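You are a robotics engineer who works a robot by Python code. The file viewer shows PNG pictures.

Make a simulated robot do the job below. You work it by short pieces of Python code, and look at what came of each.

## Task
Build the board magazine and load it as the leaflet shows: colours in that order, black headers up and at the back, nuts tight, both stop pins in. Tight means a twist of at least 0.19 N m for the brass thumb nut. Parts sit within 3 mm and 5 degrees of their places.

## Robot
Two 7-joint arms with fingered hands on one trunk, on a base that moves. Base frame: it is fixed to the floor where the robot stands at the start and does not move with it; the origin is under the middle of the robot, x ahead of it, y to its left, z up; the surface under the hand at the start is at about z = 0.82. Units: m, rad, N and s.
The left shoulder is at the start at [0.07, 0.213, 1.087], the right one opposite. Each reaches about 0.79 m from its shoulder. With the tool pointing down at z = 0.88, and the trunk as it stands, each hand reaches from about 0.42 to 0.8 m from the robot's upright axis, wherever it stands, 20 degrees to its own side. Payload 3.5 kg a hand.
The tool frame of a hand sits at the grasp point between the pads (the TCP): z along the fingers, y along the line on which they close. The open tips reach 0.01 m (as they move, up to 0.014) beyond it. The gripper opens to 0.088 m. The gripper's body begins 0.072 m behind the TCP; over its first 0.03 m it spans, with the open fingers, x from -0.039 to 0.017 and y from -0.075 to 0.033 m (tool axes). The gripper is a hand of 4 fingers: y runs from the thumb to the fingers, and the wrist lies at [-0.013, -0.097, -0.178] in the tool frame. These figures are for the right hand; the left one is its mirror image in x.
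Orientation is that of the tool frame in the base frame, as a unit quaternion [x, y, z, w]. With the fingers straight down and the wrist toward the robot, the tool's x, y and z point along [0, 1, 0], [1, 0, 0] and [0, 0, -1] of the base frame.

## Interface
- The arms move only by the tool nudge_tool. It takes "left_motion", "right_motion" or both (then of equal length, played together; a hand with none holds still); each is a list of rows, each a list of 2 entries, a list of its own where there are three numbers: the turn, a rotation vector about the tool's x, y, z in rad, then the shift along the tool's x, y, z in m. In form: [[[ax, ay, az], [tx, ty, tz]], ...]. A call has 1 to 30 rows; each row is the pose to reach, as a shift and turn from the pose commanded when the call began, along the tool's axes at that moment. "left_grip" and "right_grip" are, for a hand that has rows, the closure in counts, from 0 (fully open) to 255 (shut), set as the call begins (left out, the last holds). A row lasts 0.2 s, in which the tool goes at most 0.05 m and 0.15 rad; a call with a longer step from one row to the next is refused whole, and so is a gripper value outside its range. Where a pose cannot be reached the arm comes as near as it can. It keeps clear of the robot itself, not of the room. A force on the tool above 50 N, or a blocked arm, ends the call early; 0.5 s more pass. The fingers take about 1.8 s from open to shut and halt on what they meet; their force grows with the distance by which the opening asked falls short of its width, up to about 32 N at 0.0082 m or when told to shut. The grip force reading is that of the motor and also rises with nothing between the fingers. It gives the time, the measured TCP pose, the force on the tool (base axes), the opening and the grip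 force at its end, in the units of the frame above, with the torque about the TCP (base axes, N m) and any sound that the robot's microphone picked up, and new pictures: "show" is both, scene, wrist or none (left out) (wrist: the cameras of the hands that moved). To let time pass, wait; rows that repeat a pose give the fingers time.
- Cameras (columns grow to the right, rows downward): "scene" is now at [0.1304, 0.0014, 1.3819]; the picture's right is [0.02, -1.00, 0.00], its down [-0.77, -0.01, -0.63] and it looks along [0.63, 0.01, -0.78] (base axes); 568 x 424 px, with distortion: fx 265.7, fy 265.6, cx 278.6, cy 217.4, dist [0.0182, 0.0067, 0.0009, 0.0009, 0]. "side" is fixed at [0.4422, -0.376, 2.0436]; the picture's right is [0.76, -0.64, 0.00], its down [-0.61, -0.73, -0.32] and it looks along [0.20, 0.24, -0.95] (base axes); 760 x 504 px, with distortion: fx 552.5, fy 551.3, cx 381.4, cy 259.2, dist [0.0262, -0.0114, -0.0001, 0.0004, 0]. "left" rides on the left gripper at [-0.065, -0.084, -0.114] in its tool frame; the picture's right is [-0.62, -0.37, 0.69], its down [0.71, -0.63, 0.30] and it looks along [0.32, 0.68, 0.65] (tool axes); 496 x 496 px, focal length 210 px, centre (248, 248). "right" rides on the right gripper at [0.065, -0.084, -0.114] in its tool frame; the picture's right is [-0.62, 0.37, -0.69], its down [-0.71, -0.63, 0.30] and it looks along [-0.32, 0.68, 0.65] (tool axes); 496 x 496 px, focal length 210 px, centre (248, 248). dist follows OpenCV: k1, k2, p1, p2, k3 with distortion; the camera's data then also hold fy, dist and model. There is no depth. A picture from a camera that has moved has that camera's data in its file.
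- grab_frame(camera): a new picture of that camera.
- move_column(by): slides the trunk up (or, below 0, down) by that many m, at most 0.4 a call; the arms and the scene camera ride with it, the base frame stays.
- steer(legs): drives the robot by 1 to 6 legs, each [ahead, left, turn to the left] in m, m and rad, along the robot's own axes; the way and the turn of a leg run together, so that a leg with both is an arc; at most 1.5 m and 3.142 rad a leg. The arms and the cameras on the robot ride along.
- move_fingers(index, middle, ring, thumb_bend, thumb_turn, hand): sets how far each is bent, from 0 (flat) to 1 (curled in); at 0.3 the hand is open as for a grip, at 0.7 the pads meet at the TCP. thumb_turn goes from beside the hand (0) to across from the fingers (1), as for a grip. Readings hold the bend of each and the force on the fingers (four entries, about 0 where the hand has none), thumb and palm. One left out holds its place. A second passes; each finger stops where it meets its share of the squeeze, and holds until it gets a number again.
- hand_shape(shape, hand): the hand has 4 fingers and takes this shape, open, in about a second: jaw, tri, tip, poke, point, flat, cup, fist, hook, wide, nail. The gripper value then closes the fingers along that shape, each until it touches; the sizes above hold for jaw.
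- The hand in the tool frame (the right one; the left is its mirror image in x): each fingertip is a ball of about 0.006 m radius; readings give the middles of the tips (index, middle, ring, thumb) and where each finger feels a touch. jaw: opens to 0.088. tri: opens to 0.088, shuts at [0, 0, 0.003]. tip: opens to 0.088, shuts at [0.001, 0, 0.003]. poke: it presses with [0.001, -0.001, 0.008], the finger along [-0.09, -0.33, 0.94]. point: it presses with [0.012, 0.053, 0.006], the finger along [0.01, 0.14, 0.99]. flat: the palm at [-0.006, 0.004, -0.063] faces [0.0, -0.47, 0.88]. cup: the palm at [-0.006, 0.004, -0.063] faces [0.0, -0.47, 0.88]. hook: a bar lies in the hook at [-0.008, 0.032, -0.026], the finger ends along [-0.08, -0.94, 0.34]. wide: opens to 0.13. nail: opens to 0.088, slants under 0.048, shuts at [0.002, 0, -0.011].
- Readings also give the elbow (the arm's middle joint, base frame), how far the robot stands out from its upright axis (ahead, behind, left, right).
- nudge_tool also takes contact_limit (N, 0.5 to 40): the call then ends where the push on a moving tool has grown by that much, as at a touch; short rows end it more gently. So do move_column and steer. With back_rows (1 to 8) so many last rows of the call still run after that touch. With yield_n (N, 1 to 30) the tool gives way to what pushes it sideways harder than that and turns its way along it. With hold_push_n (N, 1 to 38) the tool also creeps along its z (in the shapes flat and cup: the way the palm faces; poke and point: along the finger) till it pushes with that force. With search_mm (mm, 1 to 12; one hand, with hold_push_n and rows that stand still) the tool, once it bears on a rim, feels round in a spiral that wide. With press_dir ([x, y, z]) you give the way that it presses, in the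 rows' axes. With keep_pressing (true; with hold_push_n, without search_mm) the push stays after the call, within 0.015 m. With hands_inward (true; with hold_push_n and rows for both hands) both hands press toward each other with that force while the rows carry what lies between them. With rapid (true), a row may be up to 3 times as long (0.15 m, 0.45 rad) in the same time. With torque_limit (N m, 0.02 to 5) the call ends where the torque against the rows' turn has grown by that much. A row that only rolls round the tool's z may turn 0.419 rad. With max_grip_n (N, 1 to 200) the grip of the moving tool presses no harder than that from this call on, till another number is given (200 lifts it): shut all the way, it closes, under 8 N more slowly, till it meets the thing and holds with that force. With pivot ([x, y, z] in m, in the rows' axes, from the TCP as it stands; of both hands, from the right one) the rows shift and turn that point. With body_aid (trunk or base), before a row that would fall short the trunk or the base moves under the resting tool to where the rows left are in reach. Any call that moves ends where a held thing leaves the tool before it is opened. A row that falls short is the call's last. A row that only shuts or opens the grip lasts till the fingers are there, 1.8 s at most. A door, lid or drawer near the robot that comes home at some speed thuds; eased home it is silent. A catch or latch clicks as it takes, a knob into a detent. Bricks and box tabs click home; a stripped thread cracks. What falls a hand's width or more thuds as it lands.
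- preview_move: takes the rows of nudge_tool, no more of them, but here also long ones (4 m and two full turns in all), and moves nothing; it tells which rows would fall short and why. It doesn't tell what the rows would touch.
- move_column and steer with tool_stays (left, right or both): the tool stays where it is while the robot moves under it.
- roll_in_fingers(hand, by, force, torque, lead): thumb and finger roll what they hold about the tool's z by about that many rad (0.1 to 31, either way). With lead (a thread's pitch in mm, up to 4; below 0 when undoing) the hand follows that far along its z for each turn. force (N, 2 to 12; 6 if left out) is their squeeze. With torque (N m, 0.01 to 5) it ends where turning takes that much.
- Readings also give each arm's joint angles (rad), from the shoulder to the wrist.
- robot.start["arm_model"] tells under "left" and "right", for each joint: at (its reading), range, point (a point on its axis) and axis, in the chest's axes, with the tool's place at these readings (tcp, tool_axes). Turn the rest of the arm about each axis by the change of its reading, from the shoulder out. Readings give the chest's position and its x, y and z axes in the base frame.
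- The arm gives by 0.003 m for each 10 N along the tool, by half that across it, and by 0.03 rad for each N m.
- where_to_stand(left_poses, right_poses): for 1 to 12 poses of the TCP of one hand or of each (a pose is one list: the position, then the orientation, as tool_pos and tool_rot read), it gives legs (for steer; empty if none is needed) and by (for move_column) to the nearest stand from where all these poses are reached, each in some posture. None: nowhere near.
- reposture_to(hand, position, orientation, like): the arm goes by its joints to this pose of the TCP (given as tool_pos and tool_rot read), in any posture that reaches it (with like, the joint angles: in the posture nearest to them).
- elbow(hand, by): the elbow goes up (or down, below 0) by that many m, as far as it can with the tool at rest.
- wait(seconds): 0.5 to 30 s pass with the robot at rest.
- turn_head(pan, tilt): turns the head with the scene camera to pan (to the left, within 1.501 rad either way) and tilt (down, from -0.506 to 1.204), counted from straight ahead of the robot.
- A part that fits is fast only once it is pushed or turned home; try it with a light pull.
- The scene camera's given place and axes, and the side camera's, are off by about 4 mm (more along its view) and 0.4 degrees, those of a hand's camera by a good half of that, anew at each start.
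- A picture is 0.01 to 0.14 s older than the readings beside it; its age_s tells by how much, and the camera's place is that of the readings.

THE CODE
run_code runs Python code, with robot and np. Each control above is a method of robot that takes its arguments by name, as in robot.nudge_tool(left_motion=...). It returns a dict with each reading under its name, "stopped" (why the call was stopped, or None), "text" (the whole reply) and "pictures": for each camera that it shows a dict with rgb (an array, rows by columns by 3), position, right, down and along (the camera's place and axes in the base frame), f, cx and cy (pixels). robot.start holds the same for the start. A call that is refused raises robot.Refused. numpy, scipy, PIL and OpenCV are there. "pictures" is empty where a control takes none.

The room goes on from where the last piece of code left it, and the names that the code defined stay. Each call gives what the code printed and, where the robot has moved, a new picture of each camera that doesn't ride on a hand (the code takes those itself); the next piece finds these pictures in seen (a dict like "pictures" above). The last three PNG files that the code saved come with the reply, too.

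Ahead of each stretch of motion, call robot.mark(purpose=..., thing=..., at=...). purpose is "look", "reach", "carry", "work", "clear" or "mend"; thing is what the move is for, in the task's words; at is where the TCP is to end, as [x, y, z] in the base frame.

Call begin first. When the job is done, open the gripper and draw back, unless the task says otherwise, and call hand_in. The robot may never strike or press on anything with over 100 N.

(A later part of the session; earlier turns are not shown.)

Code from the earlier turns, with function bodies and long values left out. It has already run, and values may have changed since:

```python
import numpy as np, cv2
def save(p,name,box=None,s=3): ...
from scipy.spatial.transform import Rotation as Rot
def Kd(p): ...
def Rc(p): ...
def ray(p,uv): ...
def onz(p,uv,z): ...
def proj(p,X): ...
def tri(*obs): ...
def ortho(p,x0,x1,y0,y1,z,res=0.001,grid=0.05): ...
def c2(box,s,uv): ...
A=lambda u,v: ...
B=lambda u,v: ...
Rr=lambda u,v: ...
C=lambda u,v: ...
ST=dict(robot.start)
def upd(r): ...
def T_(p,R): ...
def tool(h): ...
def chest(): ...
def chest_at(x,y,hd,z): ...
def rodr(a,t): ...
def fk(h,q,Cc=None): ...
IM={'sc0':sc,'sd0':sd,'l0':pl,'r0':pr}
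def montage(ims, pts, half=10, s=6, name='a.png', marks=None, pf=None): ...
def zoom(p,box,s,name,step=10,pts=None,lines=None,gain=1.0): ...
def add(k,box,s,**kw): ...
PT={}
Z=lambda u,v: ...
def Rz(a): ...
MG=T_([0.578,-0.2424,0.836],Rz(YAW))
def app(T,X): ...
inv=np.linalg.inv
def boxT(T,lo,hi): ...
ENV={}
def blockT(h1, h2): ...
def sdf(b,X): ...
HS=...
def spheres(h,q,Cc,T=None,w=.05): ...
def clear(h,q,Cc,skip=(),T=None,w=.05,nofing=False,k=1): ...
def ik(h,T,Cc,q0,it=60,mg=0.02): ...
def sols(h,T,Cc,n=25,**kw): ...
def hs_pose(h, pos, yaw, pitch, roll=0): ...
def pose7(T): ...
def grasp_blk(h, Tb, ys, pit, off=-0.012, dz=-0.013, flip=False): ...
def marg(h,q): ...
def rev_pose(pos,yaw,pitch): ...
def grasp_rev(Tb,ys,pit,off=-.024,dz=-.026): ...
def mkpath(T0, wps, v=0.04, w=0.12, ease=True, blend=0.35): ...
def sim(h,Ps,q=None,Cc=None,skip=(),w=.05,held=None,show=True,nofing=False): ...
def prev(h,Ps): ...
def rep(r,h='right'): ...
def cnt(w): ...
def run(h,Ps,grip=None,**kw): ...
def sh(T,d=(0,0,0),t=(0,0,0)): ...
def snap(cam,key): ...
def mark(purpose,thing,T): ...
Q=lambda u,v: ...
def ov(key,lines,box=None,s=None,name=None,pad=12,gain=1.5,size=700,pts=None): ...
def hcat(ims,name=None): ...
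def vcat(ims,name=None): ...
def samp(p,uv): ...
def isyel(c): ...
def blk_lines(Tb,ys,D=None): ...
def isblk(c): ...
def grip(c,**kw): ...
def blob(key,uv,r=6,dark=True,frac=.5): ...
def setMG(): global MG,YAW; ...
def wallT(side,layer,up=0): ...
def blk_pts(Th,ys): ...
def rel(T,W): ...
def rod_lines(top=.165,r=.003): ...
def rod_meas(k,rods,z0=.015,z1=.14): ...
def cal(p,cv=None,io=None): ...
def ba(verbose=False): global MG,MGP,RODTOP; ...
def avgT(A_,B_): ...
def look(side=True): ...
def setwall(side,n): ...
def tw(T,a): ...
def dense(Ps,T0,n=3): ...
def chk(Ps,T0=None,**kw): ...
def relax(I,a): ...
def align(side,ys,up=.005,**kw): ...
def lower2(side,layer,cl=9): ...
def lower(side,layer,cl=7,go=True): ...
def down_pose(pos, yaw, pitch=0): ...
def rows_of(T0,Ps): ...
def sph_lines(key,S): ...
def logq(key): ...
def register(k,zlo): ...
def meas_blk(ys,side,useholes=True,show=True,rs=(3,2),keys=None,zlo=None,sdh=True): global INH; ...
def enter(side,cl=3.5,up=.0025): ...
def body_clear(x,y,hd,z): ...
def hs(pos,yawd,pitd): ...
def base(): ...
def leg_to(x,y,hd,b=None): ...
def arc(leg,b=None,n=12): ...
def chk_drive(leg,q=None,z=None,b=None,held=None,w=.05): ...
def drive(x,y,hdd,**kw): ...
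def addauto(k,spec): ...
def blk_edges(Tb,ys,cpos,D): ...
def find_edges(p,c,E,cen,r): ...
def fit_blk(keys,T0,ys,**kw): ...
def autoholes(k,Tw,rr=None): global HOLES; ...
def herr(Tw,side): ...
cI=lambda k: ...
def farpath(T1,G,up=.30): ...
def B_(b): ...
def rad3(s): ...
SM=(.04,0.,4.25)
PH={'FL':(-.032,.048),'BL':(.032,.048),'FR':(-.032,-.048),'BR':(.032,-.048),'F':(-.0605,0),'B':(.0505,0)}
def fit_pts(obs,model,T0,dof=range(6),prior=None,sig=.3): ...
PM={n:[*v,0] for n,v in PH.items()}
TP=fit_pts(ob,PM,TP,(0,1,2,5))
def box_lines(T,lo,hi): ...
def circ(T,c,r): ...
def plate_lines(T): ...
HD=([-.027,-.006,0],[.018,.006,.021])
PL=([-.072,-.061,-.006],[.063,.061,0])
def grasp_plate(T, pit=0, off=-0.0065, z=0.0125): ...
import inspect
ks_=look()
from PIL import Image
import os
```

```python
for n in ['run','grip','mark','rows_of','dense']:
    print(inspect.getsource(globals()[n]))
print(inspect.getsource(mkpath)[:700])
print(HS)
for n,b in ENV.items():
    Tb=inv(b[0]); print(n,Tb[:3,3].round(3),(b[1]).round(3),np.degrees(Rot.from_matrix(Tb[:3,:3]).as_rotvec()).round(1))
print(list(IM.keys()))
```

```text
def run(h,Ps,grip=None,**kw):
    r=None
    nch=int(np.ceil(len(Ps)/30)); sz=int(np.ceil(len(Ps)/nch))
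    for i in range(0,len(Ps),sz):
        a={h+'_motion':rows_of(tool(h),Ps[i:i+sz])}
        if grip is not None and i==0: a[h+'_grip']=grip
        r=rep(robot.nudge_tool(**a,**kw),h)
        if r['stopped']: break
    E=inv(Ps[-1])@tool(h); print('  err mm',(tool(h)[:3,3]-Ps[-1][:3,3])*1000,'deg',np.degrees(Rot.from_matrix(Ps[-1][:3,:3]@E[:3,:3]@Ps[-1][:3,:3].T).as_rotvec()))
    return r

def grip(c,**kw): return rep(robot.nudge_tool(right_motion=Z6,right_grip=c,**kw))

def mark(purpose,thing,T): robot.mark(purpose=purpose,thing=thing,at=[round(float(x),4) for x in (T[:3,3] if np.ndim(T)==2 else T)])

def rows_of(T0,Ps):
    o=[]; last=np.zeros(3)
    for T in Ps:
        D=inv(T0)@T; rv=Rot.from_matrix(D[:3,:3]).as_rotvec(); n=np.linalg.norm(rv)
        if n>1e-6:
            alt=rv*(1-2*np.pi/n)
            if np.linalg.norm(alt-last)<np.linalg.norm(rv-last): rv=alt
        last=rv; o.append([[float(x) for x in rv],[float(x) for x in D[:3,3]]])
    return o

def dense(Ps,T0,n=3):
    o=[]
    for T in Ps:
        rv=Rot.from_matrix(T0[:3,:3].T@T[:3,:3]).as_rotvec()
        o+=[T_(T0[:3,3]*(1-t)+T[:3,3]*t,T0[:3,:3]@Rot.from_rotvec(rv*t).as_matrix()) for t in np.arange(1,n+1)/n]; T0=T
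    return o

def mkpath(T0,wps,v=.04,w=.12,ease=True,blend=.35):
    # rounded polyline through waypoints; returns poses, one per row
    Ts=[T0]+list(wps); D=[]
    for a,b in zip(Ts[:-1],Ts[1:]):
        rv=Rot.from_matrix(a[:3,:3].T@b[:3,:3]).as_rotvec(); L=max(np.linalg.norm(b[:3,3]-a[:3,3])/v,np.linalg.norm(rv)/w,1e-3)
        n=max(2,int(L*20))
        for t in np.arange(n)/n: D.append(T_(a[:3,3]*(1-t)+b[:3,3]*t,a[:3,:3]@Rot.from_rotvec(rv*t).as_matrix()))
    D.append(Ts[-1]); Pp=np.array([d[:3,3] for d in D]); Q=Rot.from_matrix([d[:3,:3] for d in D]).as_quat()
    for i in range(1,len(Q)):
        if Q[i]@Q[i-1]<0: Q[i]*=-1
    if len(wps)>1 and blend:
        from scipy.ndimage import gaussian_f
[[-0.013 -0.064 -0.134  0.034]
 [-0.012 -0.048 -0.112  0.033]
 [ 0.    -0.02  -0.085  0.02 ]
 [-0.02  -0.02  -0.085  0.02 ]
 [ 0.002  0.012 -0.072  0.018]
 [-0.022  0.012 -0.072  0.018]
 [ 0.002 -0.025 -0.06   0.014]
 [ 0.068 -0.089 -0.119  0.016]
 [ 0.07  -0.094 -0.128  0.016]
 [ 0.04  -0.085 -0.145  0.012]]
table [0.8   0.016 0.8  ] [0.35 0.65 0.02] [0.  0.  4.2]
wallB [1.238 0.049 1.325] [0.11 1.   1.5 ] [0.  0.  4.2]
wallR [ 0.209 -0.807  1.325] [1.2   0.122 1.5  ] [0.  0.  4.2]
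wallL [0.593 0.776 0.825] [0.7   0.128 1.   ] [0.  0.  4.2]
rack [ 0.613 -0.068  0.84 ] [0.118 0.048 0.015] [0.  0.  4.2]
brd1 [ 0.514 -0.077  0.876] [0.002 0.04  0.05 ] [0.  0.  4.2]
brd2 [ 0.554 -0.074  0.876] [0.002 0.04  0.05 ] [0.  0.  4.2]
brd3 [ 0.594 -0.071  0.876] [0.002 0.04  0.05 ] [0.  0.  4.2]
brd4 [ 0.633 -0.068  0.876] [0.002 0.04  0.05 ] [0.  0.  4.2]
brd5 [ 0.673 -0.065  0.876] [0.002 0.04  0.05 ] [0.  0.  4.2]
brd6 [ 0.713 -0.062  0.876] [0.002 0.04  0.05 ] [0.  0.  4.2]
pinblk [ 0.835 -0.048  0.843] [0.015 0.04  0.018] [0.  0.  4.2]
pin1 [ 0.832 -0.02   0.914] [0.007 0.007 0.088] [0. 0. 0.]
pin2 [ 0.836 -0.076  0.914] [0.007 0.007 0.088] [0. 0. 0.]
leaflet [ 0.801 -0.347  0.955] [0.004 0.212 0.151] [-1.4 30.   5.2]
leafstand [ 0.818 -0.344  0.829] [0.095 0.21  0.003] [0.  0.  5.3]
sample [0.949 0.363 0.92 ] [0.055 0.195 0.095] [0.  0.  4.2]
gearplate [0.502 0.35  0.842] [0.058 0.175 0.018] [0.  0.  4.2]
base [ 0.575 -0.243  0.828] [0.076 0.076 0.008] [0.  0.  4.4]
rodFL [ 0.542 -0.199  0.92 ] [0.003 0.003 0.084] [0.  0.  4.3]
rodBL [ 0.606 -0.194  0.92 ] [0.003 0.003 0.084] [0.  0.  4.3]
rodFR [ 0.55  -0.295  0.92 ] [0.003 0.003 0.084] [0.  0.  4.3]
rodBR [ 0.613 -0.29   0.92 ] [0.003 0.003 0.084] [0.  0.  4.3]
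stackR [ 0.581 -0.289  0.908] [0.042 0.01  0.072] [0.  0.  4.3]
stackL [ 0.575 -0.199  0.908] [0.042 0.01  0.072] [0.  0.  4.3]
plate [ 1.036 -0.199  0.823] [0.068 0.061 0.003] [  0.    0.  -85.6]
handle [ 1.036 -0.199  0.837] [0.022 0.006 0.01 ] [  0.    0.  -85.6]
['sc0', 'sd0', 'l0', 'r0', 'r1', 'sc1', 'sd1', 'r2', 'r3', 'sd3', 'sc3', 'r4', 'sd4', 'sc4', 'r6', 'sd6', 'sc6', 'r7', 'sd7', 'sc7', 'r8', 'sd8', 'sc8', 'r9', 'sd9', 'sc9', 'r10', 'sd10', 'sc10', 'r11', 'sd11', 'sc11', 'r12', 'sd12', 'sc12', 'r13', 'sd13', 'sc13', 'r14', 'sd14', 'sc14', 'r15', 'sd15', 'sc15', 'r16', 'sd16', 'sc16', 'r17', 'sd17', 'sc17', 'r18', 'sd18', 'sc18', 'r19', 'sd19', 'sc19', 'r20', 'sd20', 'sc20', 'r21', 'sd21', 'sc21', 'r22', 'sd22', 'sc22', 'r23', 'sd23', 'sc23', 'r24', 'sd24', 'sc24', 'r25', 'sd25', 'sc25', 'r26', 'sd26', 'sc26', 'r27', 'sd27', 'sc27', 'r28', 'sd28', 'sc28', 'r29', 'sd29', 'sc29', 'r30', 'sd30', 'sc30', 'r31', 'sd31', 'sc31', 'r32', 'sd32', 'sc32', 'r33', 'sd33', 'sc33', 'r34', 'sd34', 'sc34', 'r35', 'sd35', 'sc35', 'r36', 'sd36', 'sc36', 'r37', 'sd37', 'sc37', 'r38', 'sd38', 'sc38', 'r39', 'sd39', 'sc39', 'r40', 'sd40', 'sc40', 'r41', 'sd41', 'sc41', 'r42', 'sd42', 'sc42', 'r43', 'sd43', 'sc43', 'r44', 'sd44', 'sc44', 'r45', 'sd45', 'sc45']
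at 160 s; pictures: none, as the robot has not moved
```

```python
LT=np.array([[0.8535,-0.131,1.085],[0.892,-0.549,1.086],PT['lBR'],PT['lBL']])
def rect(key,quad,W=1200,H=850,gain=1.3):
    p=IM[key]; c=cal(p); a,b,cc,d=quad
    s,t=np.meshgrid(np.linspace(-.02,1.02,W),np.linspace(-.02,1.02,H))
    X=(a*(1-s[...,None])+b*s[...,None])*(1-t[...,None])+(d*(1-s[...,None])+cc*s[...,None])*t[...,None]
    uv=proj(c,X.reshape(-1,3)).reshape(H,W,2).astype(np.float32)
    o=cv2.remap(p['rgb'],uv[...,0],uv[...,1],cv2.INTER_CUBIC)
    return Image.fromarray((255*(o/255.)**(1/gain)).astype(np.uint8))
best=[]
for k,p in IM.items():
    if k[0]=='r' or k[:2]=='sc':
        uv=proj(cal(p),LT); h,w=p['rgb'].shape[:2]
        ins=((uv[:,0]>0)&(uv[:,0]<w)&(uv[:,1]>0)&(uv[:,1]<h)).sum()
        if (uv>-1e3).all(): best.append((int(ins),int(cv2.contourArea(uv.astype(np.float32))),k))
best.sort(reverse=True); print(best[:14])
rect('sc0',LT).save('a.png'); rect('r45',LT).save('b.png'); rect('sd45',LT).save('c.png')
```

```text
[(4, 52054, 'r1'), (4, 19386, 'r0'), (4, 16998, 'sc3'), (4, 16983, 'sc1'), (4, 16958, 'sc27'), (4, 16957, 'sc22'), (4, 16956, 'sc26'), (4, 16956, 'sc25'), (4, 16956, 'sc23'), (4, 16936, 'sc24'), (4, 16935, 'sc4'), (4, 16928, 'sc0'), (4, 16923, 'sc7'), (4, 16922, 'sc15')]
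at 160 s; pictures: a.png, b.png, c.png
```

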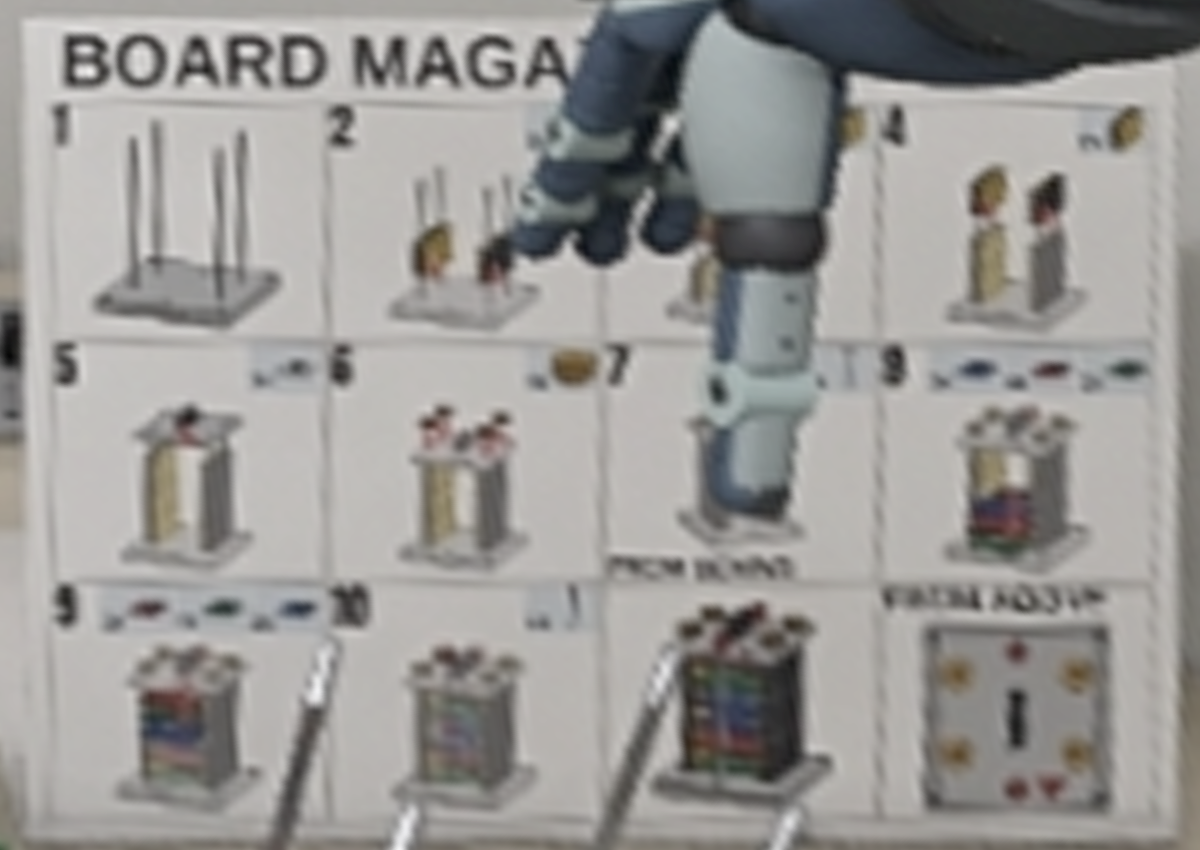

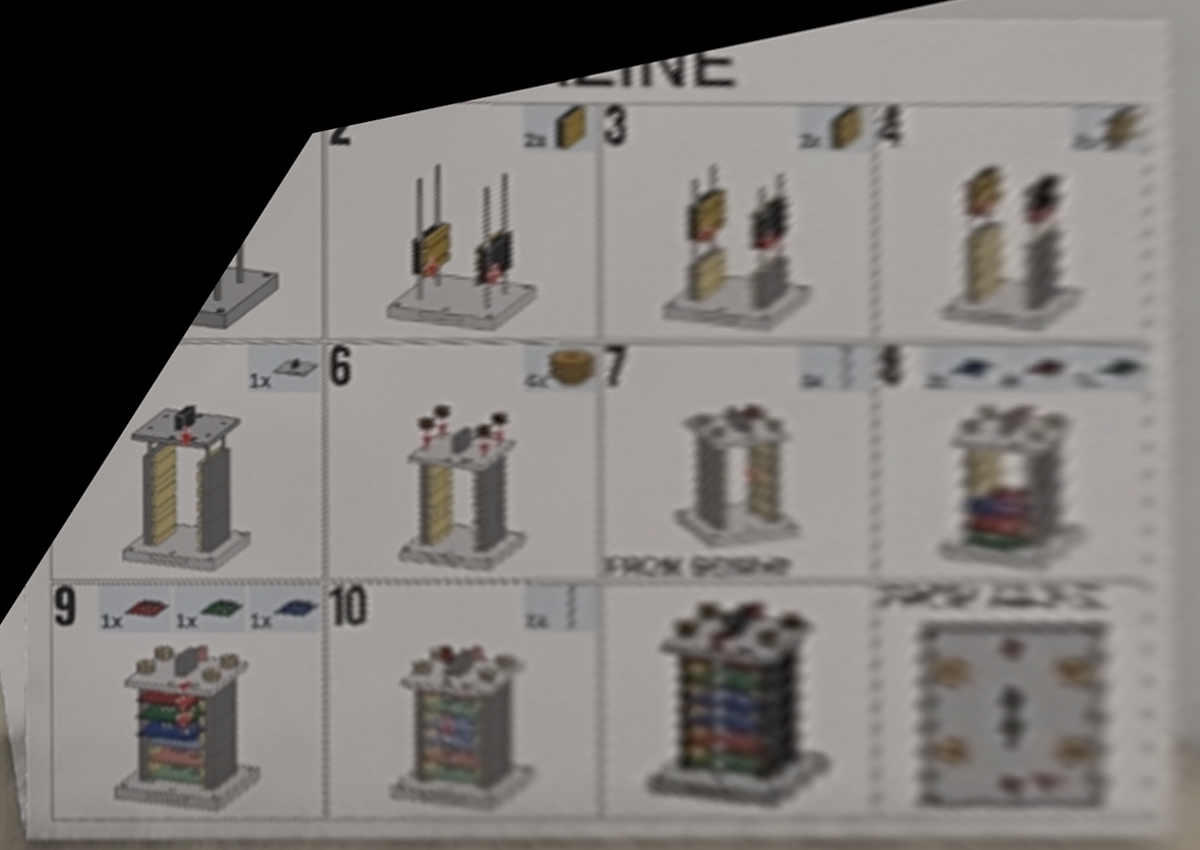

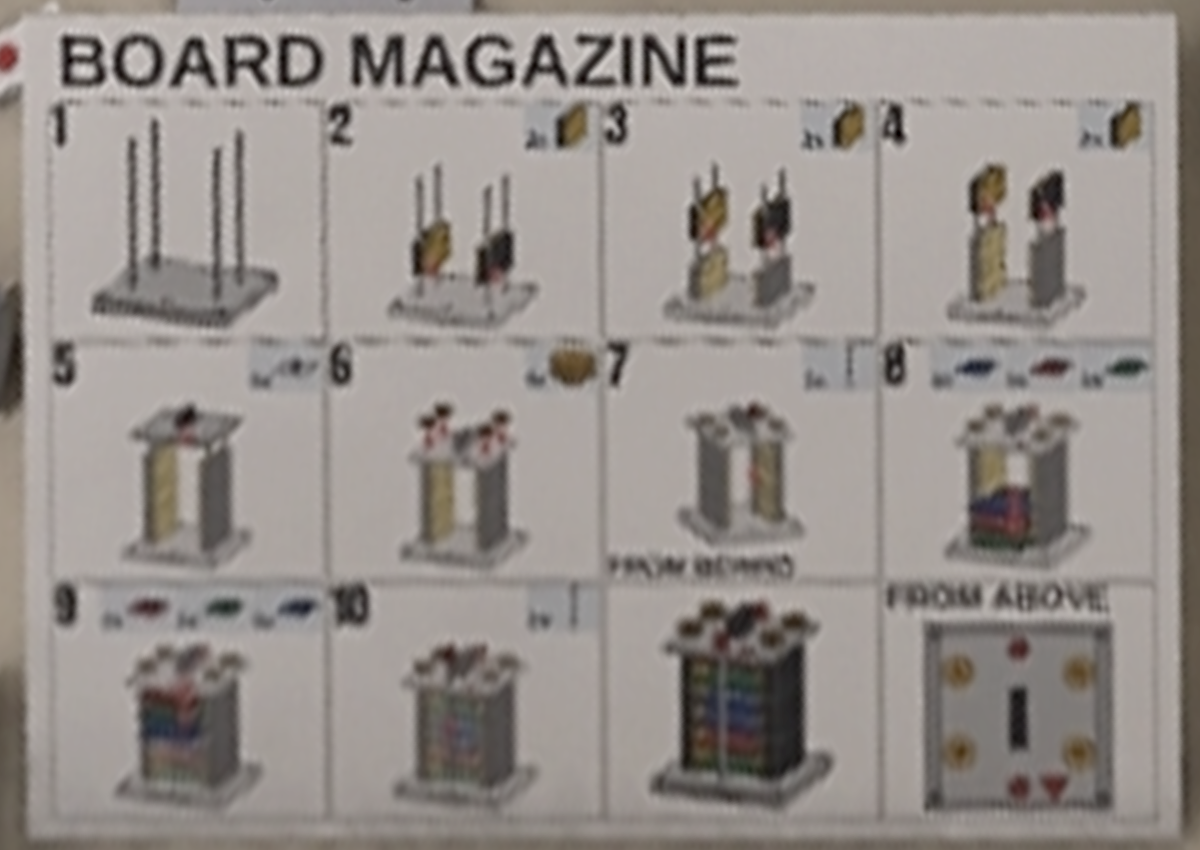

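```python
RODTOP=1.0033-MG[2,3]
import itertools,contextlib,io as _io,time as _t
q_now=np.array(ST['right_joint angles']); T_now=tool('right'); ZC=ST['chest position'][2]
def simq(Ps,q,Cc,skip=(),w=.05,held=None,nofing=False):
    worst={};emax=0;mm=9
    for i,T in enumerate(Ps):
        q,e=ik('right',T,Cc,q,40,0.005); emax=max(emax,e); mm=min(mm,marg('right',q))
        for d,n,part in clear('right',q,Cc,skip,T,w,nofing,k=4):
            if d<worst.get(n,(9,))[0]: worst[n]=(d,part,i)
    return q,emax,mm,sorted([(v[0],n,v[1],v[2]) for n,v in worst.items()])
G=grasp_plate(TP)
res=[];t0=_t.time()
for s in [(.40,-.15,42),(.38,-.10,30),(.38,0,20),(.40,.05,10),(.42,.1,5),(.42,.15,0),(.40,.1,25),(.40,0,35),(.40,-.05,45),(.38,-.15,55),(.38,-.2,60),(.36,-.25,45),(.38,-.05,55),(.40,.05,40),(.42,.1,20)]:
    Cc=chest_at(*rad3(s),ZC)
    Tpost=sh(G,(0,0,.33)); Tpre=B_(base())@inv(B_(rad3(s)))@Tpost
    P1=mkpath(T_now,[sh(T_now,(0,0,.09)),Tpre])
    q1,e1,m1,w1=simq(P1,q_now,chest(),skip=('stackL','rodFL','rodBL','stackR'))
    P2=mkpath(Tpost,[G])
    q2,e2,m2,w2=simq(P2,q1,Cc,skip=('plate','handle','table'))
    print(s,'pre',len(P1),Tpre[:3,3].round(2),round(e1,4),round(m1,2),w1[0],'| desc',round(e2,4),round(m2,2),w2[:2],body_clear(*rad3(s),ZC))
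print(_t.time()-t0)
```

```text
(0.4, -0.15, 42) pre 12 [ 0.51 -0.43  1.17] 0.0 0.01 (0.041, 'rodFR', 'finger', 0) | desc 0.0 0.06 [(0.029, 'leaflet', 'fore', 9), (0.063, 'wallB', 'finger', 0)] [(0.164, 'head', 'upper'), ('col', 0.041)]
(0.38, -0.1, 30) pre 13 [ 0.58 -0.38  1.17] 0.0 0.18 (0.041, 'rodFR', 'finger', 0) | desc 0.0 0.23 [(0.016, 'leaflet', 'fore', 9), (0.063, 'wallB', 'finger', 0)] [(0.164, 'head', 'upper'), ('col', 0.079)]
(0.38, 0, 20) pre 14 [ 0.61 -0.37  1.17] 0.0 0.23 (0.041, 'rodFR', 'finger', 0) | desc 0.0 0.31 [(0.004, 'leaflet', 'fore', 9), (0.063, 'wallB', 'finger', 0)] [(0.164, 'head', 'upper'), ('col', 0.089)]
(0.4, 0.05, 10) pre 16 [ 0.64 -0.31  1.17] 0.0 0.23 (0.041, 'rodFR', 'finger', 0) | desc 0.0 0.4 [(-0.003, 'leaflet', 'fore', 9), (0.063, 'wallB', 'finger', 0)] [(0.164, 'head', 'upper'), ('col', 0.082)]
(0.42, 0.1, 5) pre 16 [ 0.65 -0.31  1.17] 0.0 0.23 (0.041, 'rodFR', 'finger', 0) | desc 0.0 0.41 [(-0.007, 'leaflet', 'fore', 9), (0.063, 'wallB', 'finger', 0)] [(0.141, 'wallL', 'upper'), ('col', 0.066)]
(0.42, 0.15, 0) pre 17 [ 0.68 -0.31  1.17] 0.0 0.23 (0.041, 'rodFR', 'finger', 0) | desc 0.0 0.51 [(-0.019, 'leaflet', 'fore', 9), (0.063, 'wallB', 'finger', 0)] [(0.104, 'wallL', 'upper'), ('col', 0.057)]
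(0.4, 0.1, 25) pre 14 [ 0.52 -0.51  1.17] 0.0001 0.0 (0.041, 'rodFR', 'finger', 0) | desc 0.0001 0.05 [(-0.001, 'leaflet', 'fore', 9), (0.063, 'wallB', 'finger', 0)] [(0.116, 'wallL', 'upper'), ('col', 0.053)]
(0.4, 0, 35) pre 13 [ 0.48 -0.5   1.17] 0.0001 0.0 (0.041, 'rodFR', 'finger', 0) | desc 0.0001 0.05 [(0.018, 'leaflet', 'fore', 9), (0.063, 'wallB', 'finger', 0)] [(0.164, 'head', 'upper'), ('col', 0.042)]
(0.4, -0.05, 45) pre 13 [ 0.42 -0.53  1.17] 0.0001 0.0 (0.041, 'rodFR', 'finger', 0) | desc 0.0001 0.04 [(0.024, 'leaflet', 'fore', 9), (0.063, 'wallB', 'finger', 0)] [(0.164, 'head', 'upper'), ('col', 0.029)]
(0.38, -0.15, 55) pre 14 [ 0.41 -0.54  1.17] 0.0001 0.0 (0.041, 'rodFR', 'finger', 0) | desc 0.0001 0.04 [(0.029, 'leaflet', 'fore', 9), (0.063, 'wallB', 'finger', 0)] [(0.164, 'head', 'upper'), ('col', 0.04)]
(0.38, -0.2, 60) pre 14 [ 0.4  -0.54  1.17] 0.0001 0.0 (0.041, 'rodFR', 'finger', 0) | desc 0.0 0.04 [(0.031, 'leaflet', 'fore', 9), (0.063, 'wallB', 'finger', 0)] [(0.164, 'head', 'upper'), ('col', 0.035)]
(0.36, -0.25, 45) pre 11 [ 0.58 -0.41  1.17] 0.0 0.23 (0.041, 'rodFR', 'finger', 0) | desc 0.0 0.27 [(0.013, 'leaflet', 'fore', 9), (0.063, 'wallB', 'finger', 0)] [(0.164, 'head', 'upper'), ('col', 0.084)]
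(0.38, -0.05, 55) pre 16 [ 0.33 -0.6   1.17] 0.0001 0.0 (0.02, 'wallR', 'finger', 15) | desc 0.0 0.03 [(0.016, 'leaflet', 'fore', 9), (0.063, 'wallB', 'finger', 0)] [(0.133, 'wallL', 'finger'), ('col', 0.032)]
(0.4, 0.05, 40) pre 14 [ 0.4  -0.57  1.17] 0.0002 0.0 (0.041, 'rodFR', 'finger', 0) | desc 0.0001 0.04 [(0.004, 'leaflet', 'fore', 9), (0.063, 'wallB', 'finger', 0)] [(0.09, 'wallL', 'finger'), ('col', 0.03)]
(0.42, 0.1, 20) pre 15 [ 0.55 -0.46  1.17] 0.0 0.03 (0.041, 'rodFR', 'finger', 0) | desc 0.0001 0.07 [(0.001, 'leaflet', 'fore', 9), (0.063, 'wallB', 'finger', 0)] [(0.12, 'wallL', 'upper'), ('col', 0.041)]
2.715933322906494
at 160 s; pictures: none, as the robot has not moved
```

```python
for s in [(.40,-.15,42),(.39,-.19,48),(.39,-.2,52),(.385,-.22,55)]:
    Cc=chest_at(*rad3(s),ZC)
    Tpost=sh(G,(0,0,.33)); Tpre=B_(base())@inv(B_(rad3(s)))@Tpost
    P1=mkpath(T_now,[sh(T_now,(0,0,.09)),Tpre])
    print('--',s,body_clear(*rad3(s),ZC))
    q1=chk(P1,skip=('stackL',))
    chk_drive(leg_to(*rad3(s)),q=q1)
    q2=chk(mkpath(Tpost,[G]),Tpost,q=q1,Cc=Cc,skip=('plate','handle'))
    q3=chk(mkpath(G,[Tpost]),G,q=q2,Cc=Cc,skip=('plate','handle'),w=.012,held=app(inv(G)@TP,[[x,y,-.006] for x in(-.072,0,.063) for y in(-.061,0,.061)]))
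    Tback=B_(rad3(SM))@inv(B_(rad3(s)))@Tpost
    Hp=MG@T_([0,0,RODTOP+.006+.012],np.eye(3))@inv(TP)@G
    q4=chk(mkpath(Tback,[sh(Hp,(0,0,.04)),Hp]),Tback,q=q3,Cc=chest_at(*rad3(SM),ZC),w=.012)
```

```text
-- (0.4, -0.15, 42) [(0.164, 'head', 'upper'), ('col', 0.041)]
36 rows; ik err 0.0002; margin 0.00; q [ 2.96  0.39 -0.41  2.04  0.32 -0.09 -0.07] elbow [ 0.205 -0.32   1.533] 
   [(0.014, 'rodFL', 'hand', 0), (0.031, 'rodBL', 'finger', 0), (0.034, 'stackR', 'finger', 0), (0.04, 'rodFR', 'finger', 0), (0.054, 'rodBR', 'finger', 0), (0.122, 'chest', 'upper', 17)]
drive [ 0.279 -0.286  0.673] [(0.041, 'column'), (0.065, 'wallB', 'finger'), (0.073, 'leaflet', 'finger'), (0.162, 'head', 'upper'), (0.164, 'head', 'upper', 'L')] end tcp [ 1.0349 -0.2018  1.1694]
30 rows; ik err 0.0002; margin 0.03; q [ 1.83  0.67 -0.05  1.69  0.1   0.56 -0.02] elbow [ 0.887 -0.246  1.305] 
   [(0.01, 'table', 'finger', 29), (0.029, 'leaflet', 'fore', 29), (0.063, 'wallB', 'finger', 0), (0.092, 'pin2', 'cam', 24), (0.097, 'leafstand', 'finger', 29), (0.15, 'pin1', 'cam', 18)]
30 rows; ik err 0.0002; margin 0.02; q [ 2.95  0.39 -0.38  2.03  0.34 -0.09 -0.06] elbow [ 0.732 -0.304  1.532] 
   [(0.006, 'table*', 'held', 0), (0.016, 'table', 'finger', 0), (0.03, 'leaflet', 'fore', 0), (0.049, 'wallB*', 'held', 0), (0.073, 'wallB', 'finger', 0), (0.074, 'leafstand*', 'held', 0)]
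63 rows; ik err 0.0002; margin 0.00; q [ 2.14  0.54 -0.    1.34 -0.53 -0.95 -1.59] elbow [ 0.362 -0.342  1.386] 
   [(0.038, 'rodBL', 'finger', 62), (0.04, 'rodFL', 'finger', 62), (0.042, 'rodFR', 'finger', 62), (0.049, 'rodBR', 'finger', 62), (0.05, 'stackL', 'finger', 62), (0.06, 'stackR', 'finger', 60)]
-- (0.39, -0.19, 48) [(0.164, 'head', 'upper'), ('col', 0.044)]
33 rows; ik err 0.0002; margin 0.00; q [ 2.96  0.38 -0.47  2.03  0.33 -0.1  -0.01] elbow [ 0.204 -0.319  1.534] 
   [(0.014, 'rodFL', 'hand', 0), (0.031, 'rodBL', 'finger', 0), (0.034, 'stackR', 'finger', 0), (0.04, 'rodFR', 'finger', 0), (0.053, 'rodBR', 'finger', 3), (0.119, 'chest', 'upper', 15)]
drive [ 0.238 -0.335  0.778] [(0.044, 'column'), (0.065, 'wallB', 'finger'), (0.073, 'leaflet', 'finger'), (0.153, 'wallR', 'finger'), (0.162, 'head', 'upper')] end tcp [ 1.0353 -0.2019  1.1694]
30 rows; ik err 0.0002; margin 0.03; q [ 1.84  0.7  -0.08  1.68  0.14  0.54  0.07] elbow [ 0.886 -0.243  1.305] 
   [(0.01, 'table', 'finger', 29), (0.028, 'leaflet', 'fore', 29), (0.063, 'wallB', 'finger', 0), (0.092, 'pin2', 'cam', 24), (0.097, 'leafstand', 'finger', 29), (0.15, 'pin1', 'cam', 18)]
30 rows; ik err 0.0002; margin 0.01; q [ 2.95  0.38 -0.45  2.02  0.35 -0.1  -0.01] elbow [ 0.735 -0.308  1.533] 
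   [(0.006, 'table*', 'held', 0), (0.016, 'table', 'finger', 0), (0.029, 'leaflet', 'fore', 0), (0.049, 'wallB*', 'held', 0), (0.073, 'wallB', 'finger', 0), (0.074, 'leafstand*', 'held', 0)]
66 rows; ik err 0.0002; margin 0.00; q [ 2.13  0.53 -0.02  1.34 -0.58 -0.94 -1.56] elbow [ 0.364 -0.339  1.386] 
   [(0.038, 'rodBL', 'finger', 65), (0.04, 'rodFL', 'finger', 65), (0.042, 'rodFR', 'finger', 65), (0.049, 'rodBR', 'finger', 65), (0.05, 'stackL', 'finger', 65), (0.06, 'stackR', 'finger', 63)]
-- (0.39, -0.2, 52) [(0.164, 'head', 'upper'), ('col', 0.038)]
36 rows; ik err 0.0002; margin 0.00; q [ 2.96  0.32 -0.62  2.06  0.22 -0.1   0.02] elbow [ 0.202 -0.305  1.54 ] 
   [(0.014, 'rodFL', 'hand', 0), (0.031, 'rodBL', 'finger', 0), (0.034, 'stackR', 'finger', 0), (0.04, 'rodFR', 'finger', 0), (0.054, 'rodBR', 'finger', 0), (0.115, 'chest', 'upper', 15)]
drive [ 0.222 -0.354  0.848] [(0.038, 'column'), (0.064, 'wallB', 'finger'), (0.073, 'leaflet', 'finger'), (0.131, 'wallR', 'finger'), (0.153, 'head', 'upper')] end tcp [ 1.0356 -0.202   1.1692]
30 rows; ik err 0.0001; margin 0.03; q [ 1.85  0.73 -0.15  1.7   0.1   0.56  0.11] elbow [ 0.89  -0.23   1.307] 
   [(0.01, 'table', 'finger', 29), (0.03, 'leaflet', 'fore', 28), (0.063, 'wallB', 'finger', 0), (0.092, 'pin2', 'cam', 24), (0.097, 'leafstand', 'finger', 29), (0.15, 'pin1', 'cam', 18)]
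30 rows; ik err 0.0001; margin 0.01; q [ 2.96  0.32 -0.59  2.05  0.23 -0.1   0.03] elbow [ 0.73  -0.286  1.54 ] 
   [(0.006, 'table*', 'held', 0), (0.016, 'table', 'finger', 0), (0.03, 'leaflet', 'fore', 0), (0.049, 'wallB*', 'held', 0), (0.073, 'wallB', 'finger', 0), (0.074, 'leafstand*', 'held', 0)]
66 rows; ik err 0.0002; margin 0.00; q [ 2.12  0.5  -0.07  1.32 -0.67 -0.93 -1.5 ] elbow [ 0.367 -0.333  1.385] 
   [(0.038, 'rodBL', 'finger', 65), (0.04, 'rodFL', 'finger', 65), (0.042, 'rodFR', 'finger', 65), (0.049, 'rodBR', 'finger', 65), (0.05, 'stackL', 'finger', 65), (0.066, 'stackR', 'finger', 62)]
-- (0.385, -0.22, 55) [(0.164, 'head', 'upper'), ('col', 0.04)]
36 rows; ik err 0.0002; margin 0.00; q [ 2.96  0.32 -0.64  2.05  0.23 -0.1   0.04] elbow [ 0.202 -0.308  1.54 ] 
   [(0.014, 'rodFL', 'hand', 0), (0.031, 'rodBL', 'finger', 0), (0.034, 'stackR', 'finger', 0), (0.04, 'rodFR', 'finger', 0), (0.054, 'rodBR', 'finger', 0), (0.117, 'chest', 'upper', 15)]
drive [ 0.199 -0.377  0.9  ] [(0.04, 'column'), (0.064, 'wallB', 'finger'), (0.073, 'leaflet', 'finger'), (0.117, 'wallR', 'finger'), (0.164, 'head', 'upper', 'L')] end tcp [ 1.0358 -0.202   1.1692]
30 rows; ik err 0.0001; margin 0.03; q [ 1.86  0.75 -0.16  1.69  0.12  0.55  0.14] elbow [ 0.888 -0.231  1.306] 
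   [(0.01, 'table', 'finger', 29), (0.029, 'leaflet', 'fore', 28), (0.063, 'wallB', 'finger', 0), (0.092, 'pin2', 'cam', 24), (0.097, 'leafstand', 'finger', 29), (0.15, 'pin1', 'cam', 18)]
30 rows; ik err 0.0001; margin 0.01; q [ 2.96  0.33 -0.62  2.04  0.25 -0.1   0.05] elbow [ 0.731 -0.291  1.539] 
   [(0.006, 'table*', 'held', 0), (0.016, 'table', 'finger', 0), (0.029, 'leaflet', 'fore', 0), (0.049, 'wallB*', 'held', 0), (0.073, 'wallB', 'finger', 0), (0.074, 'leafstand*', 'held', 0)]
69 rows; ik err 0.0002; margin 0.00; q [ 2.12  0.5  -0.08  1.32 -0.68 -0.93 -1.5 ] elbow [ 0.368 -0.333  1.385] 
   [(0.038, 'rodBL', 'finger', 68), (0.04, 'rodFL', 'finger', 68), (0.042, 'rodFR', 'finger', 68), (0.049, 'rodBR', 'finger', 68), (0.05, 'stackL', 'finger', 68), (0.06, 'stackR', 'finger', 66)]
at 160 s; pictures: none, as the robot has not moved
```

```python
S3=(.40,-.15,42)
Tpost=sh(G,(0,0,.315)); Tpre=B_(base())@inv(B_(rad3(S3)))@Tpost
mark('clear','guide block',sh(T_now,(0,0,.09)))
grip(cnt(.046))
T0=tool('right')
P1=mkpath(T0,[sh(T0,(0,0,.095)),Tpre])
q1=chk(P1,skip=('stackL',))
mark('reach','top plate',Tpre)
run('right',P1)
k1=look()
chk_drive(leg_to(*rad3(S3)))
```

```text
t 162.7 stopped: None | pos [0.5738, -0.2032, 0.9681] F [0.1, -0.2, 0.0] M [-0.03, -0.02, 0.01] w 0.0446 ff 0.0
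  q [2.005, -0.182, 0.305, 1.864, 1.018, 0.176, 1.934] elbow [0.3894, -0.1253, 1.3701] chest [0.042, 0.0054, 1.2725] fingers [0.0, 0.0, 0.0, 0.1, 0.0, 0.0]
  extra {'left_mean force': [-0.07, -0.05, 0.02], 'right_mean force': [0.12, -0.03, 0.42], "right joints allow a turn about the tool's z of": [2.443, -1.396]}
36 rows; ik err 0.0002; margin 0.00; q [ 2.96  0.48 -0.34  2.05  0.42 -0.04 -0.09] elbow [ 0.204 -0.343  1.521] 
   [(0.014, 'rodFL', 'hand', 0), (0.03, 'rodBL', 'finger', 0), (0.033, 'stackR', 'finger', 0), (0.039, 'rodFR', 'finger', 0), (0.053, 'rodBR', 'finger', 0), (0.121, 'chest', 'upper', 17)]
t 165.6 stopped: None | pos [0.503, -0.4306, 1.1499] F [-0.1, -0.7, 0.0] M [-0.01, 0.02, 0.01] w 0.045 ff 0.1
  q [2.969, 0.471, -0.368, 2.061, 0.398, -0.033, -0.096] elbow [0.2031, -0.3408, 1.5238] chest [0.0424, 0.0056, 1.273] fingers [0.0, 0.0, 0.0, 0.0, 0.0, 0.0]
  extra {"right joints allow a turn about the tool's z of": [4.014, -4.014]}
  err mm [-4.4239 -0.7748 -3.9301] deg [ 0.2501  0.2621 -0.02  ]
drive [ 0.279 -0.286  0.673] [(0.041, 'column'), (0.057, 'leaflet', 'finger'), (0.068, 'wallB', 'finger'), (0.164, 'head', 'upper', 'L'), (0.171, 'head', 'upper')] end tcp [ 1.0323 -0.2058  1.1531]
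at 166 s; pictures: scene, side
```

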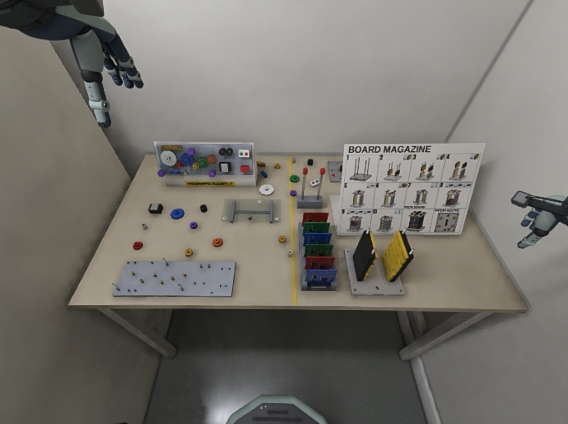

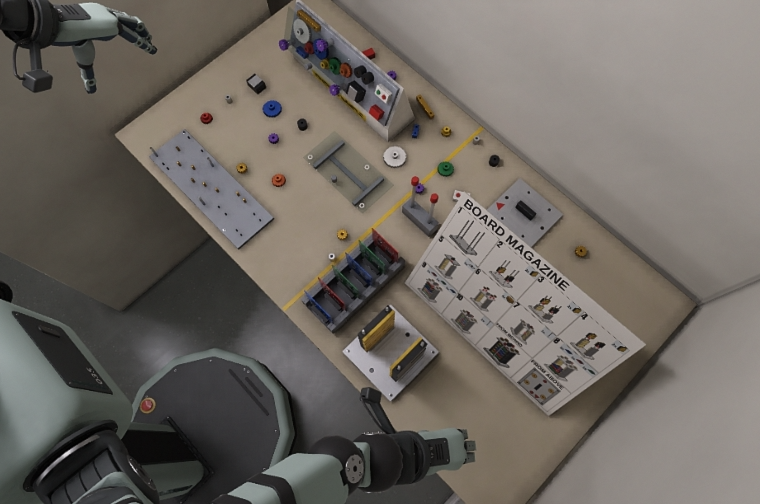

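```python
mark('reach','top plate',Tpost)
drive(*S3)
k2=look()
print(tool('right')[:3,3])
vcat([ov(k2[0],plate_lines(TP),pad=40),ov(k1[1],plate_lines(TP),pad=10,size=500)],'a.png')
Image.fromarray(IM[k2[0]]['rgb']).save('b.png')
```

```text
t 168.6 stopped: None | pos [1.0413, -0.1938, 1.149] F [-0.4, -0.9, -0.1] M [0.0, 0.01, -0.01] w 0.045 ff 0.0
  q [2.965, 0.471, -0.367, 2.059, 0.398, -0.031, -0.094] elbow [0.7516, -0.3146, 1.5235] chest [0.4069, -0.146, 1.2734] fingers [0.0, 0.1, 0.0, 0.0, 0.0, 0.1]
  base [0.404, -0.1423, 0.749] 42.91453885529866
[ 1.0413 -0.1938  1.149 ]
r47 box (0, 233, 205, 423) s 3
sd46 box (475, 168, 572, 259) s 5
at 169 s; pictures: scene, side, a.png, b.png
```

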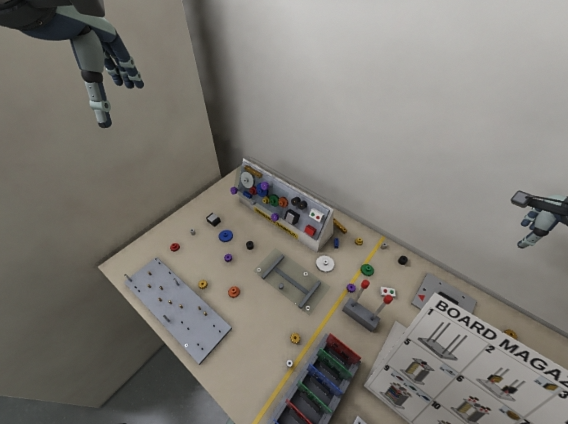

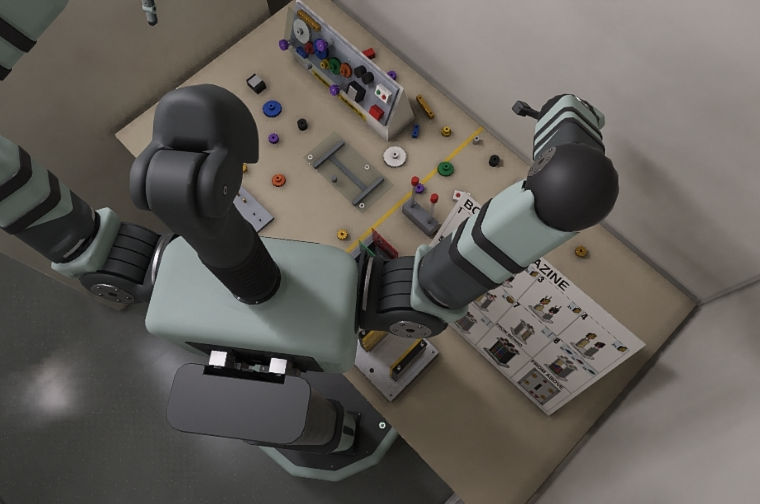

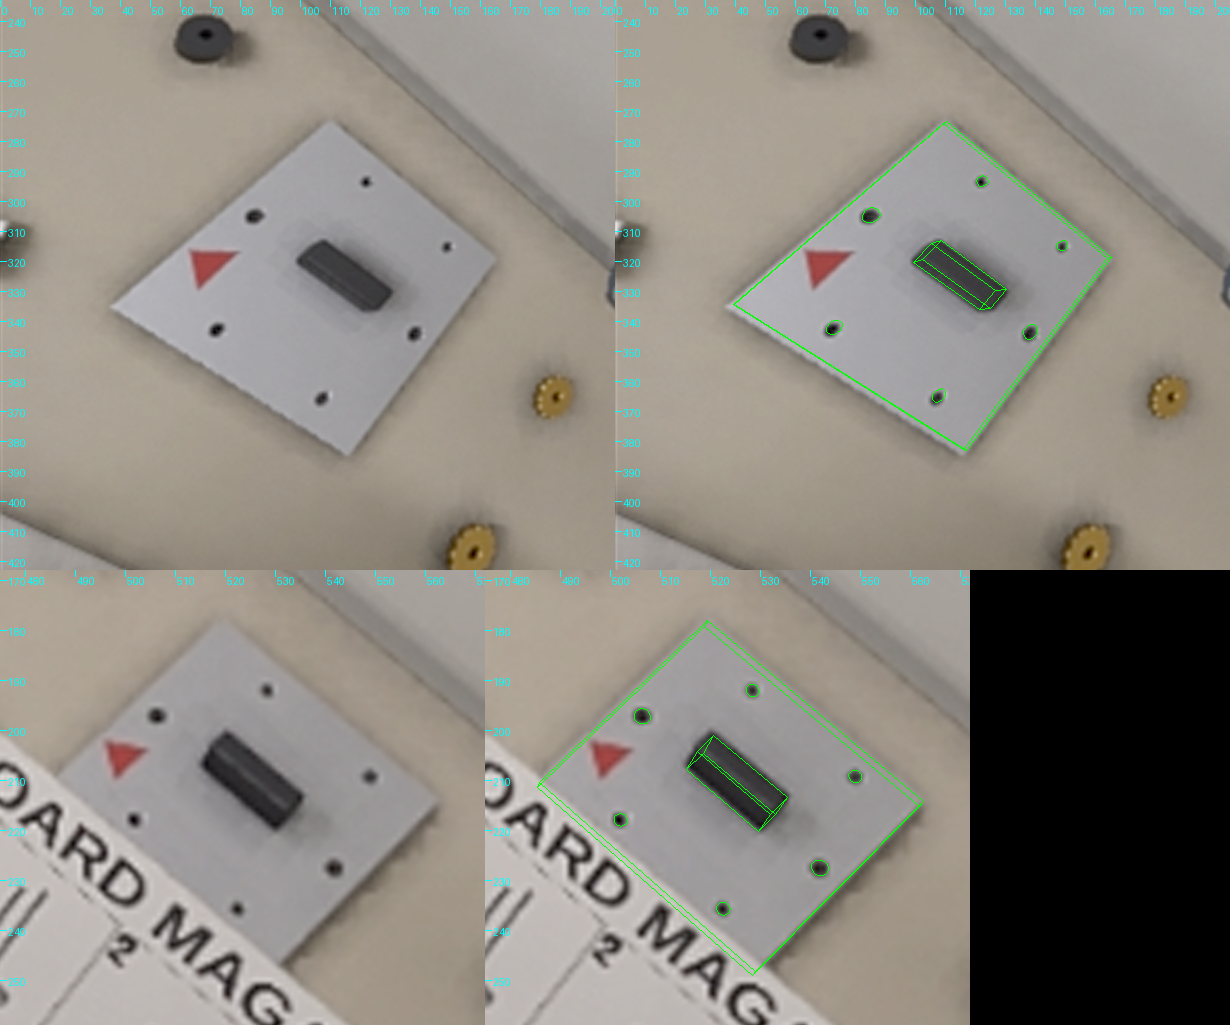

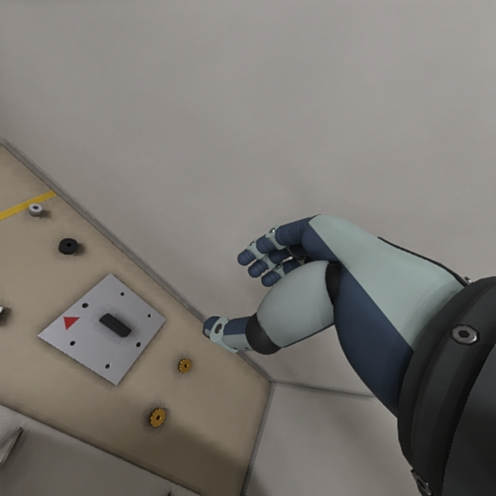

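```python
G=grasp_plate(TP,off=-.0075)
Ps=mkpath(tool('right'),[sh(G,(0,0,.045))])
chk(Ps,skip=('plate','handle'))
mark('reach','top plate',G)
run('right',Ps)
k3=look()
print(ST['right_fingertips'])
ov(k3[0],plate_lines(TP),pad=20,name='a.png')
Image.fromarray(IM[k3[0]]['rgb']).save('b.png')
```

```text
27 rows; ik err 0.0002; margin 0.02; q [ 2.05  0.76 -0.1   1.84  0.17  0.56 -0.1 ] elbow [ 0.888 -0.272  1.346] 
   [(0.037, 'leaflet', 'wrist', 22), (0.055, 'table', 'finger', 26), (0.058, 'wallB', 'finger', 0), (0.092, 'pin2', 'cam', 25), (0.109, 'leafstand', 'finger', 26), (0.149, 'pin1', 'cam', 18)]
t 171.4 stopped: None | pos [1.0352, -0.1952, 0.8844] F [-0.1, 0.1, 0.2] M [0.0, 0.01, 0.01] w 0.045 ff 0.1
  q [2.053, 0.705, -0.145, 1.855, 0.134, 0.567, -0.052] elbow [0.8839, -0.2583, 1.3488] chest [0.4061, -0.1467, 1.2732] fingers [0.0, 0.0, 0.0, 0.1, 0.0, 0.1]
  extra {"right joints allow a turn about the tool's z of": [4.363, -4.189]}
  err mm [-1.0087  0.978   0.5699] deg [ 0.162   0.0062 -0.0806]
[[0.0052, 0.0295, 0.004], [-0.0094, 0.0296, 0.0045], [-0.0226, 0.0286, -0.0003], [0.0006, -0.0297, 0.0016]]
r48 box (51, 191, 284, 432) s 2
at 171 s; pictures: scene, side, a.png, b.png
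```

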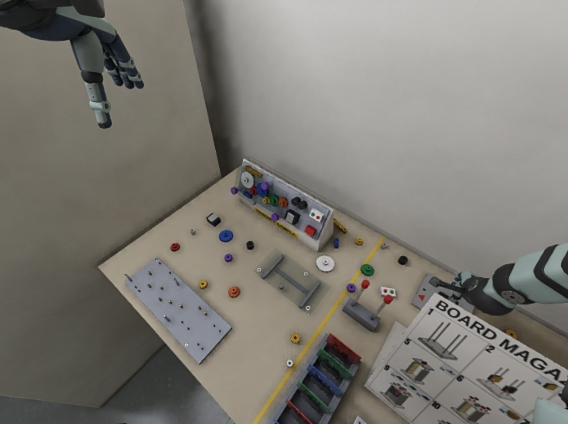

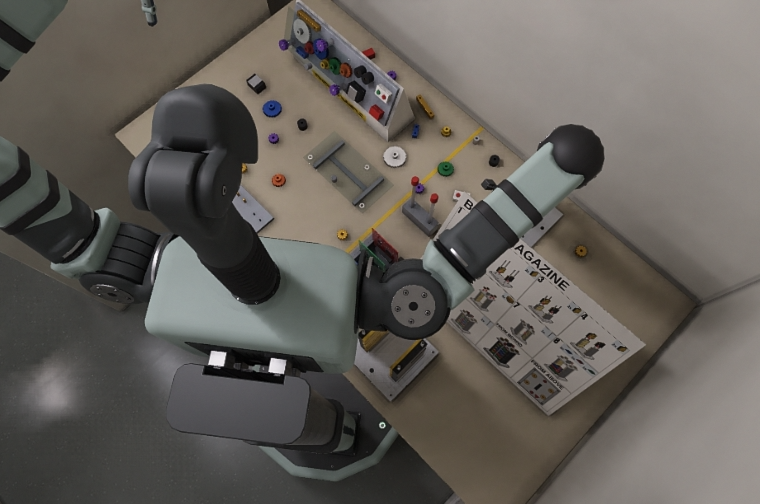

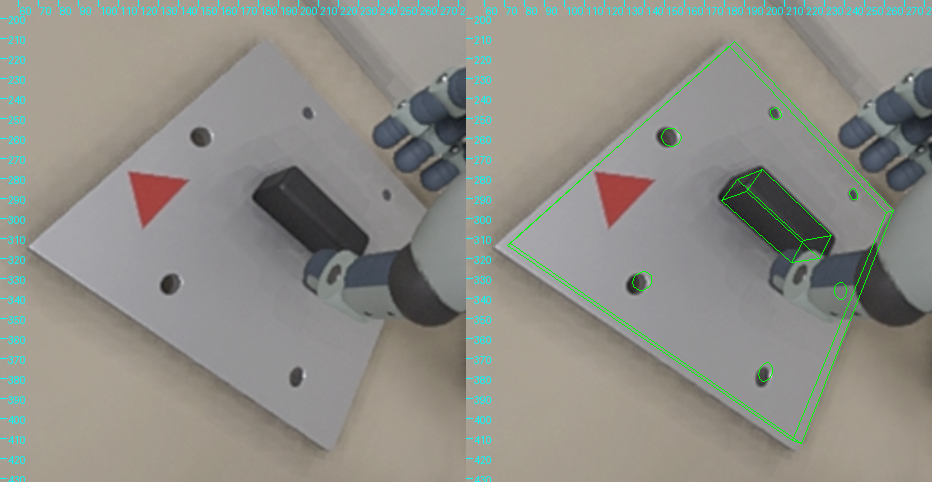

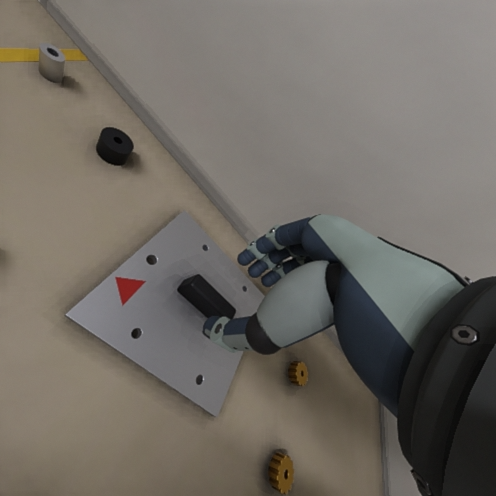

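```python
def plate_obs(key,T,names=None,r=None):
    o={}; c=cal(IM[key])
    for n in names or PM:
        X=app(T,PM[n]); uv=proj(c,X)[0]; d=np.linalg.norm(X-c['position']); rr=r or max(3.5,c['f']*.0085/d)
        o[(key,n)]=blob(key,uv,rr)
    return o
obs={}
obs.update(plate_obs('sd46',TP)); obs.update(plate_obs('r47',TP)); obs.update(plate_obs('r48',TP,['FL','BL','FR','BR','F']))
TP2=fit_pts(obs,PM,TP,dof=[0,1,2,5]); rel(TP2,TP)
o48={k:v for k,v in obs.items() if k[0]=='r48'}
TP3=fit_pts(o48,PM,TP,dof=[0,1,2,5]); rel(TP3,TP)
o47={k:v for k,v in obs.items() if k[0]=='r47'}
rel(fit_pts(o47,PM,TP,dof=[0,1,2,5]),TP)
ov('r48',plate_lines(TP3),box=(60,200,280,425),s=4,name='a.png',pts=None)
hcat([zoom(IM['r48'],(255,350,325,496),6,None,gain=1.4),zoom(IM['r47'],(140,345,210,440),8,None,gain=1.4)],'b.png')
```

```text
res px {'sd46FL': (-0.4, 0.0), 'sd46BL': (-0.5, 0.0), 'sd46FR': (-0.3, 0.1), 'sd46BR': (-0.4, 0.1), 'sd46F': (-0.5, 0.1), 'sd46B': (-0.5, 0.0), 'r47FL': (-0.4, 0.0), 'r47BL': (-0.4, 0.0), 'r47FR': (-0.4, -0.0), 'r47BR': (-0.3, -0.2), 'r47F': (-0.5, 0.1), 'r47B': (-0.4, -0.1), 'r48FL': (0.4, 0.4), 'r48BL': (0.1, 0.1), 'r48FR': (1.2, -0.3), 'r48BR': (0.7, -0.9), 'r48F': (0.9, 0.5)} sd [0.24 0.25 0.5  2.65]
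pos mm [-1.05 -1.64  0.92] rot deg [0.   0.   0.02]
res px {'r48FL': (0.1, 0.0), 'r48BL': (0.0, 0.1), 'r48FR': (-0.1, -0.0), 'r48BR': (0.1, -0.1), 'r48F': (-0.0, 0.0)} sd [0.17 0.18 0.4  2.2 ]
pos mm [-1.91 -2.53  2.09] rot deg [ 0.    0.   -0.04]
res px {'r47FL': (0.1, 0.0), 'r47BL': (0.0, 0.1), 'r47FR': (-0.1, -0.0), 'r47BR': (0.1, -0.1), 'r47F': (-0.1, 0.0), 'r47B': (0.0, 0.0)} sd [0.31 0.29 1.51 3.34]
pos mm [-0.73 -1.56  2.14] rot deg [ 0.    0.   -0.06]
r48 box (60, 200, 280, 425) s 4
at 171 s; pictures: a.png, b.png
```

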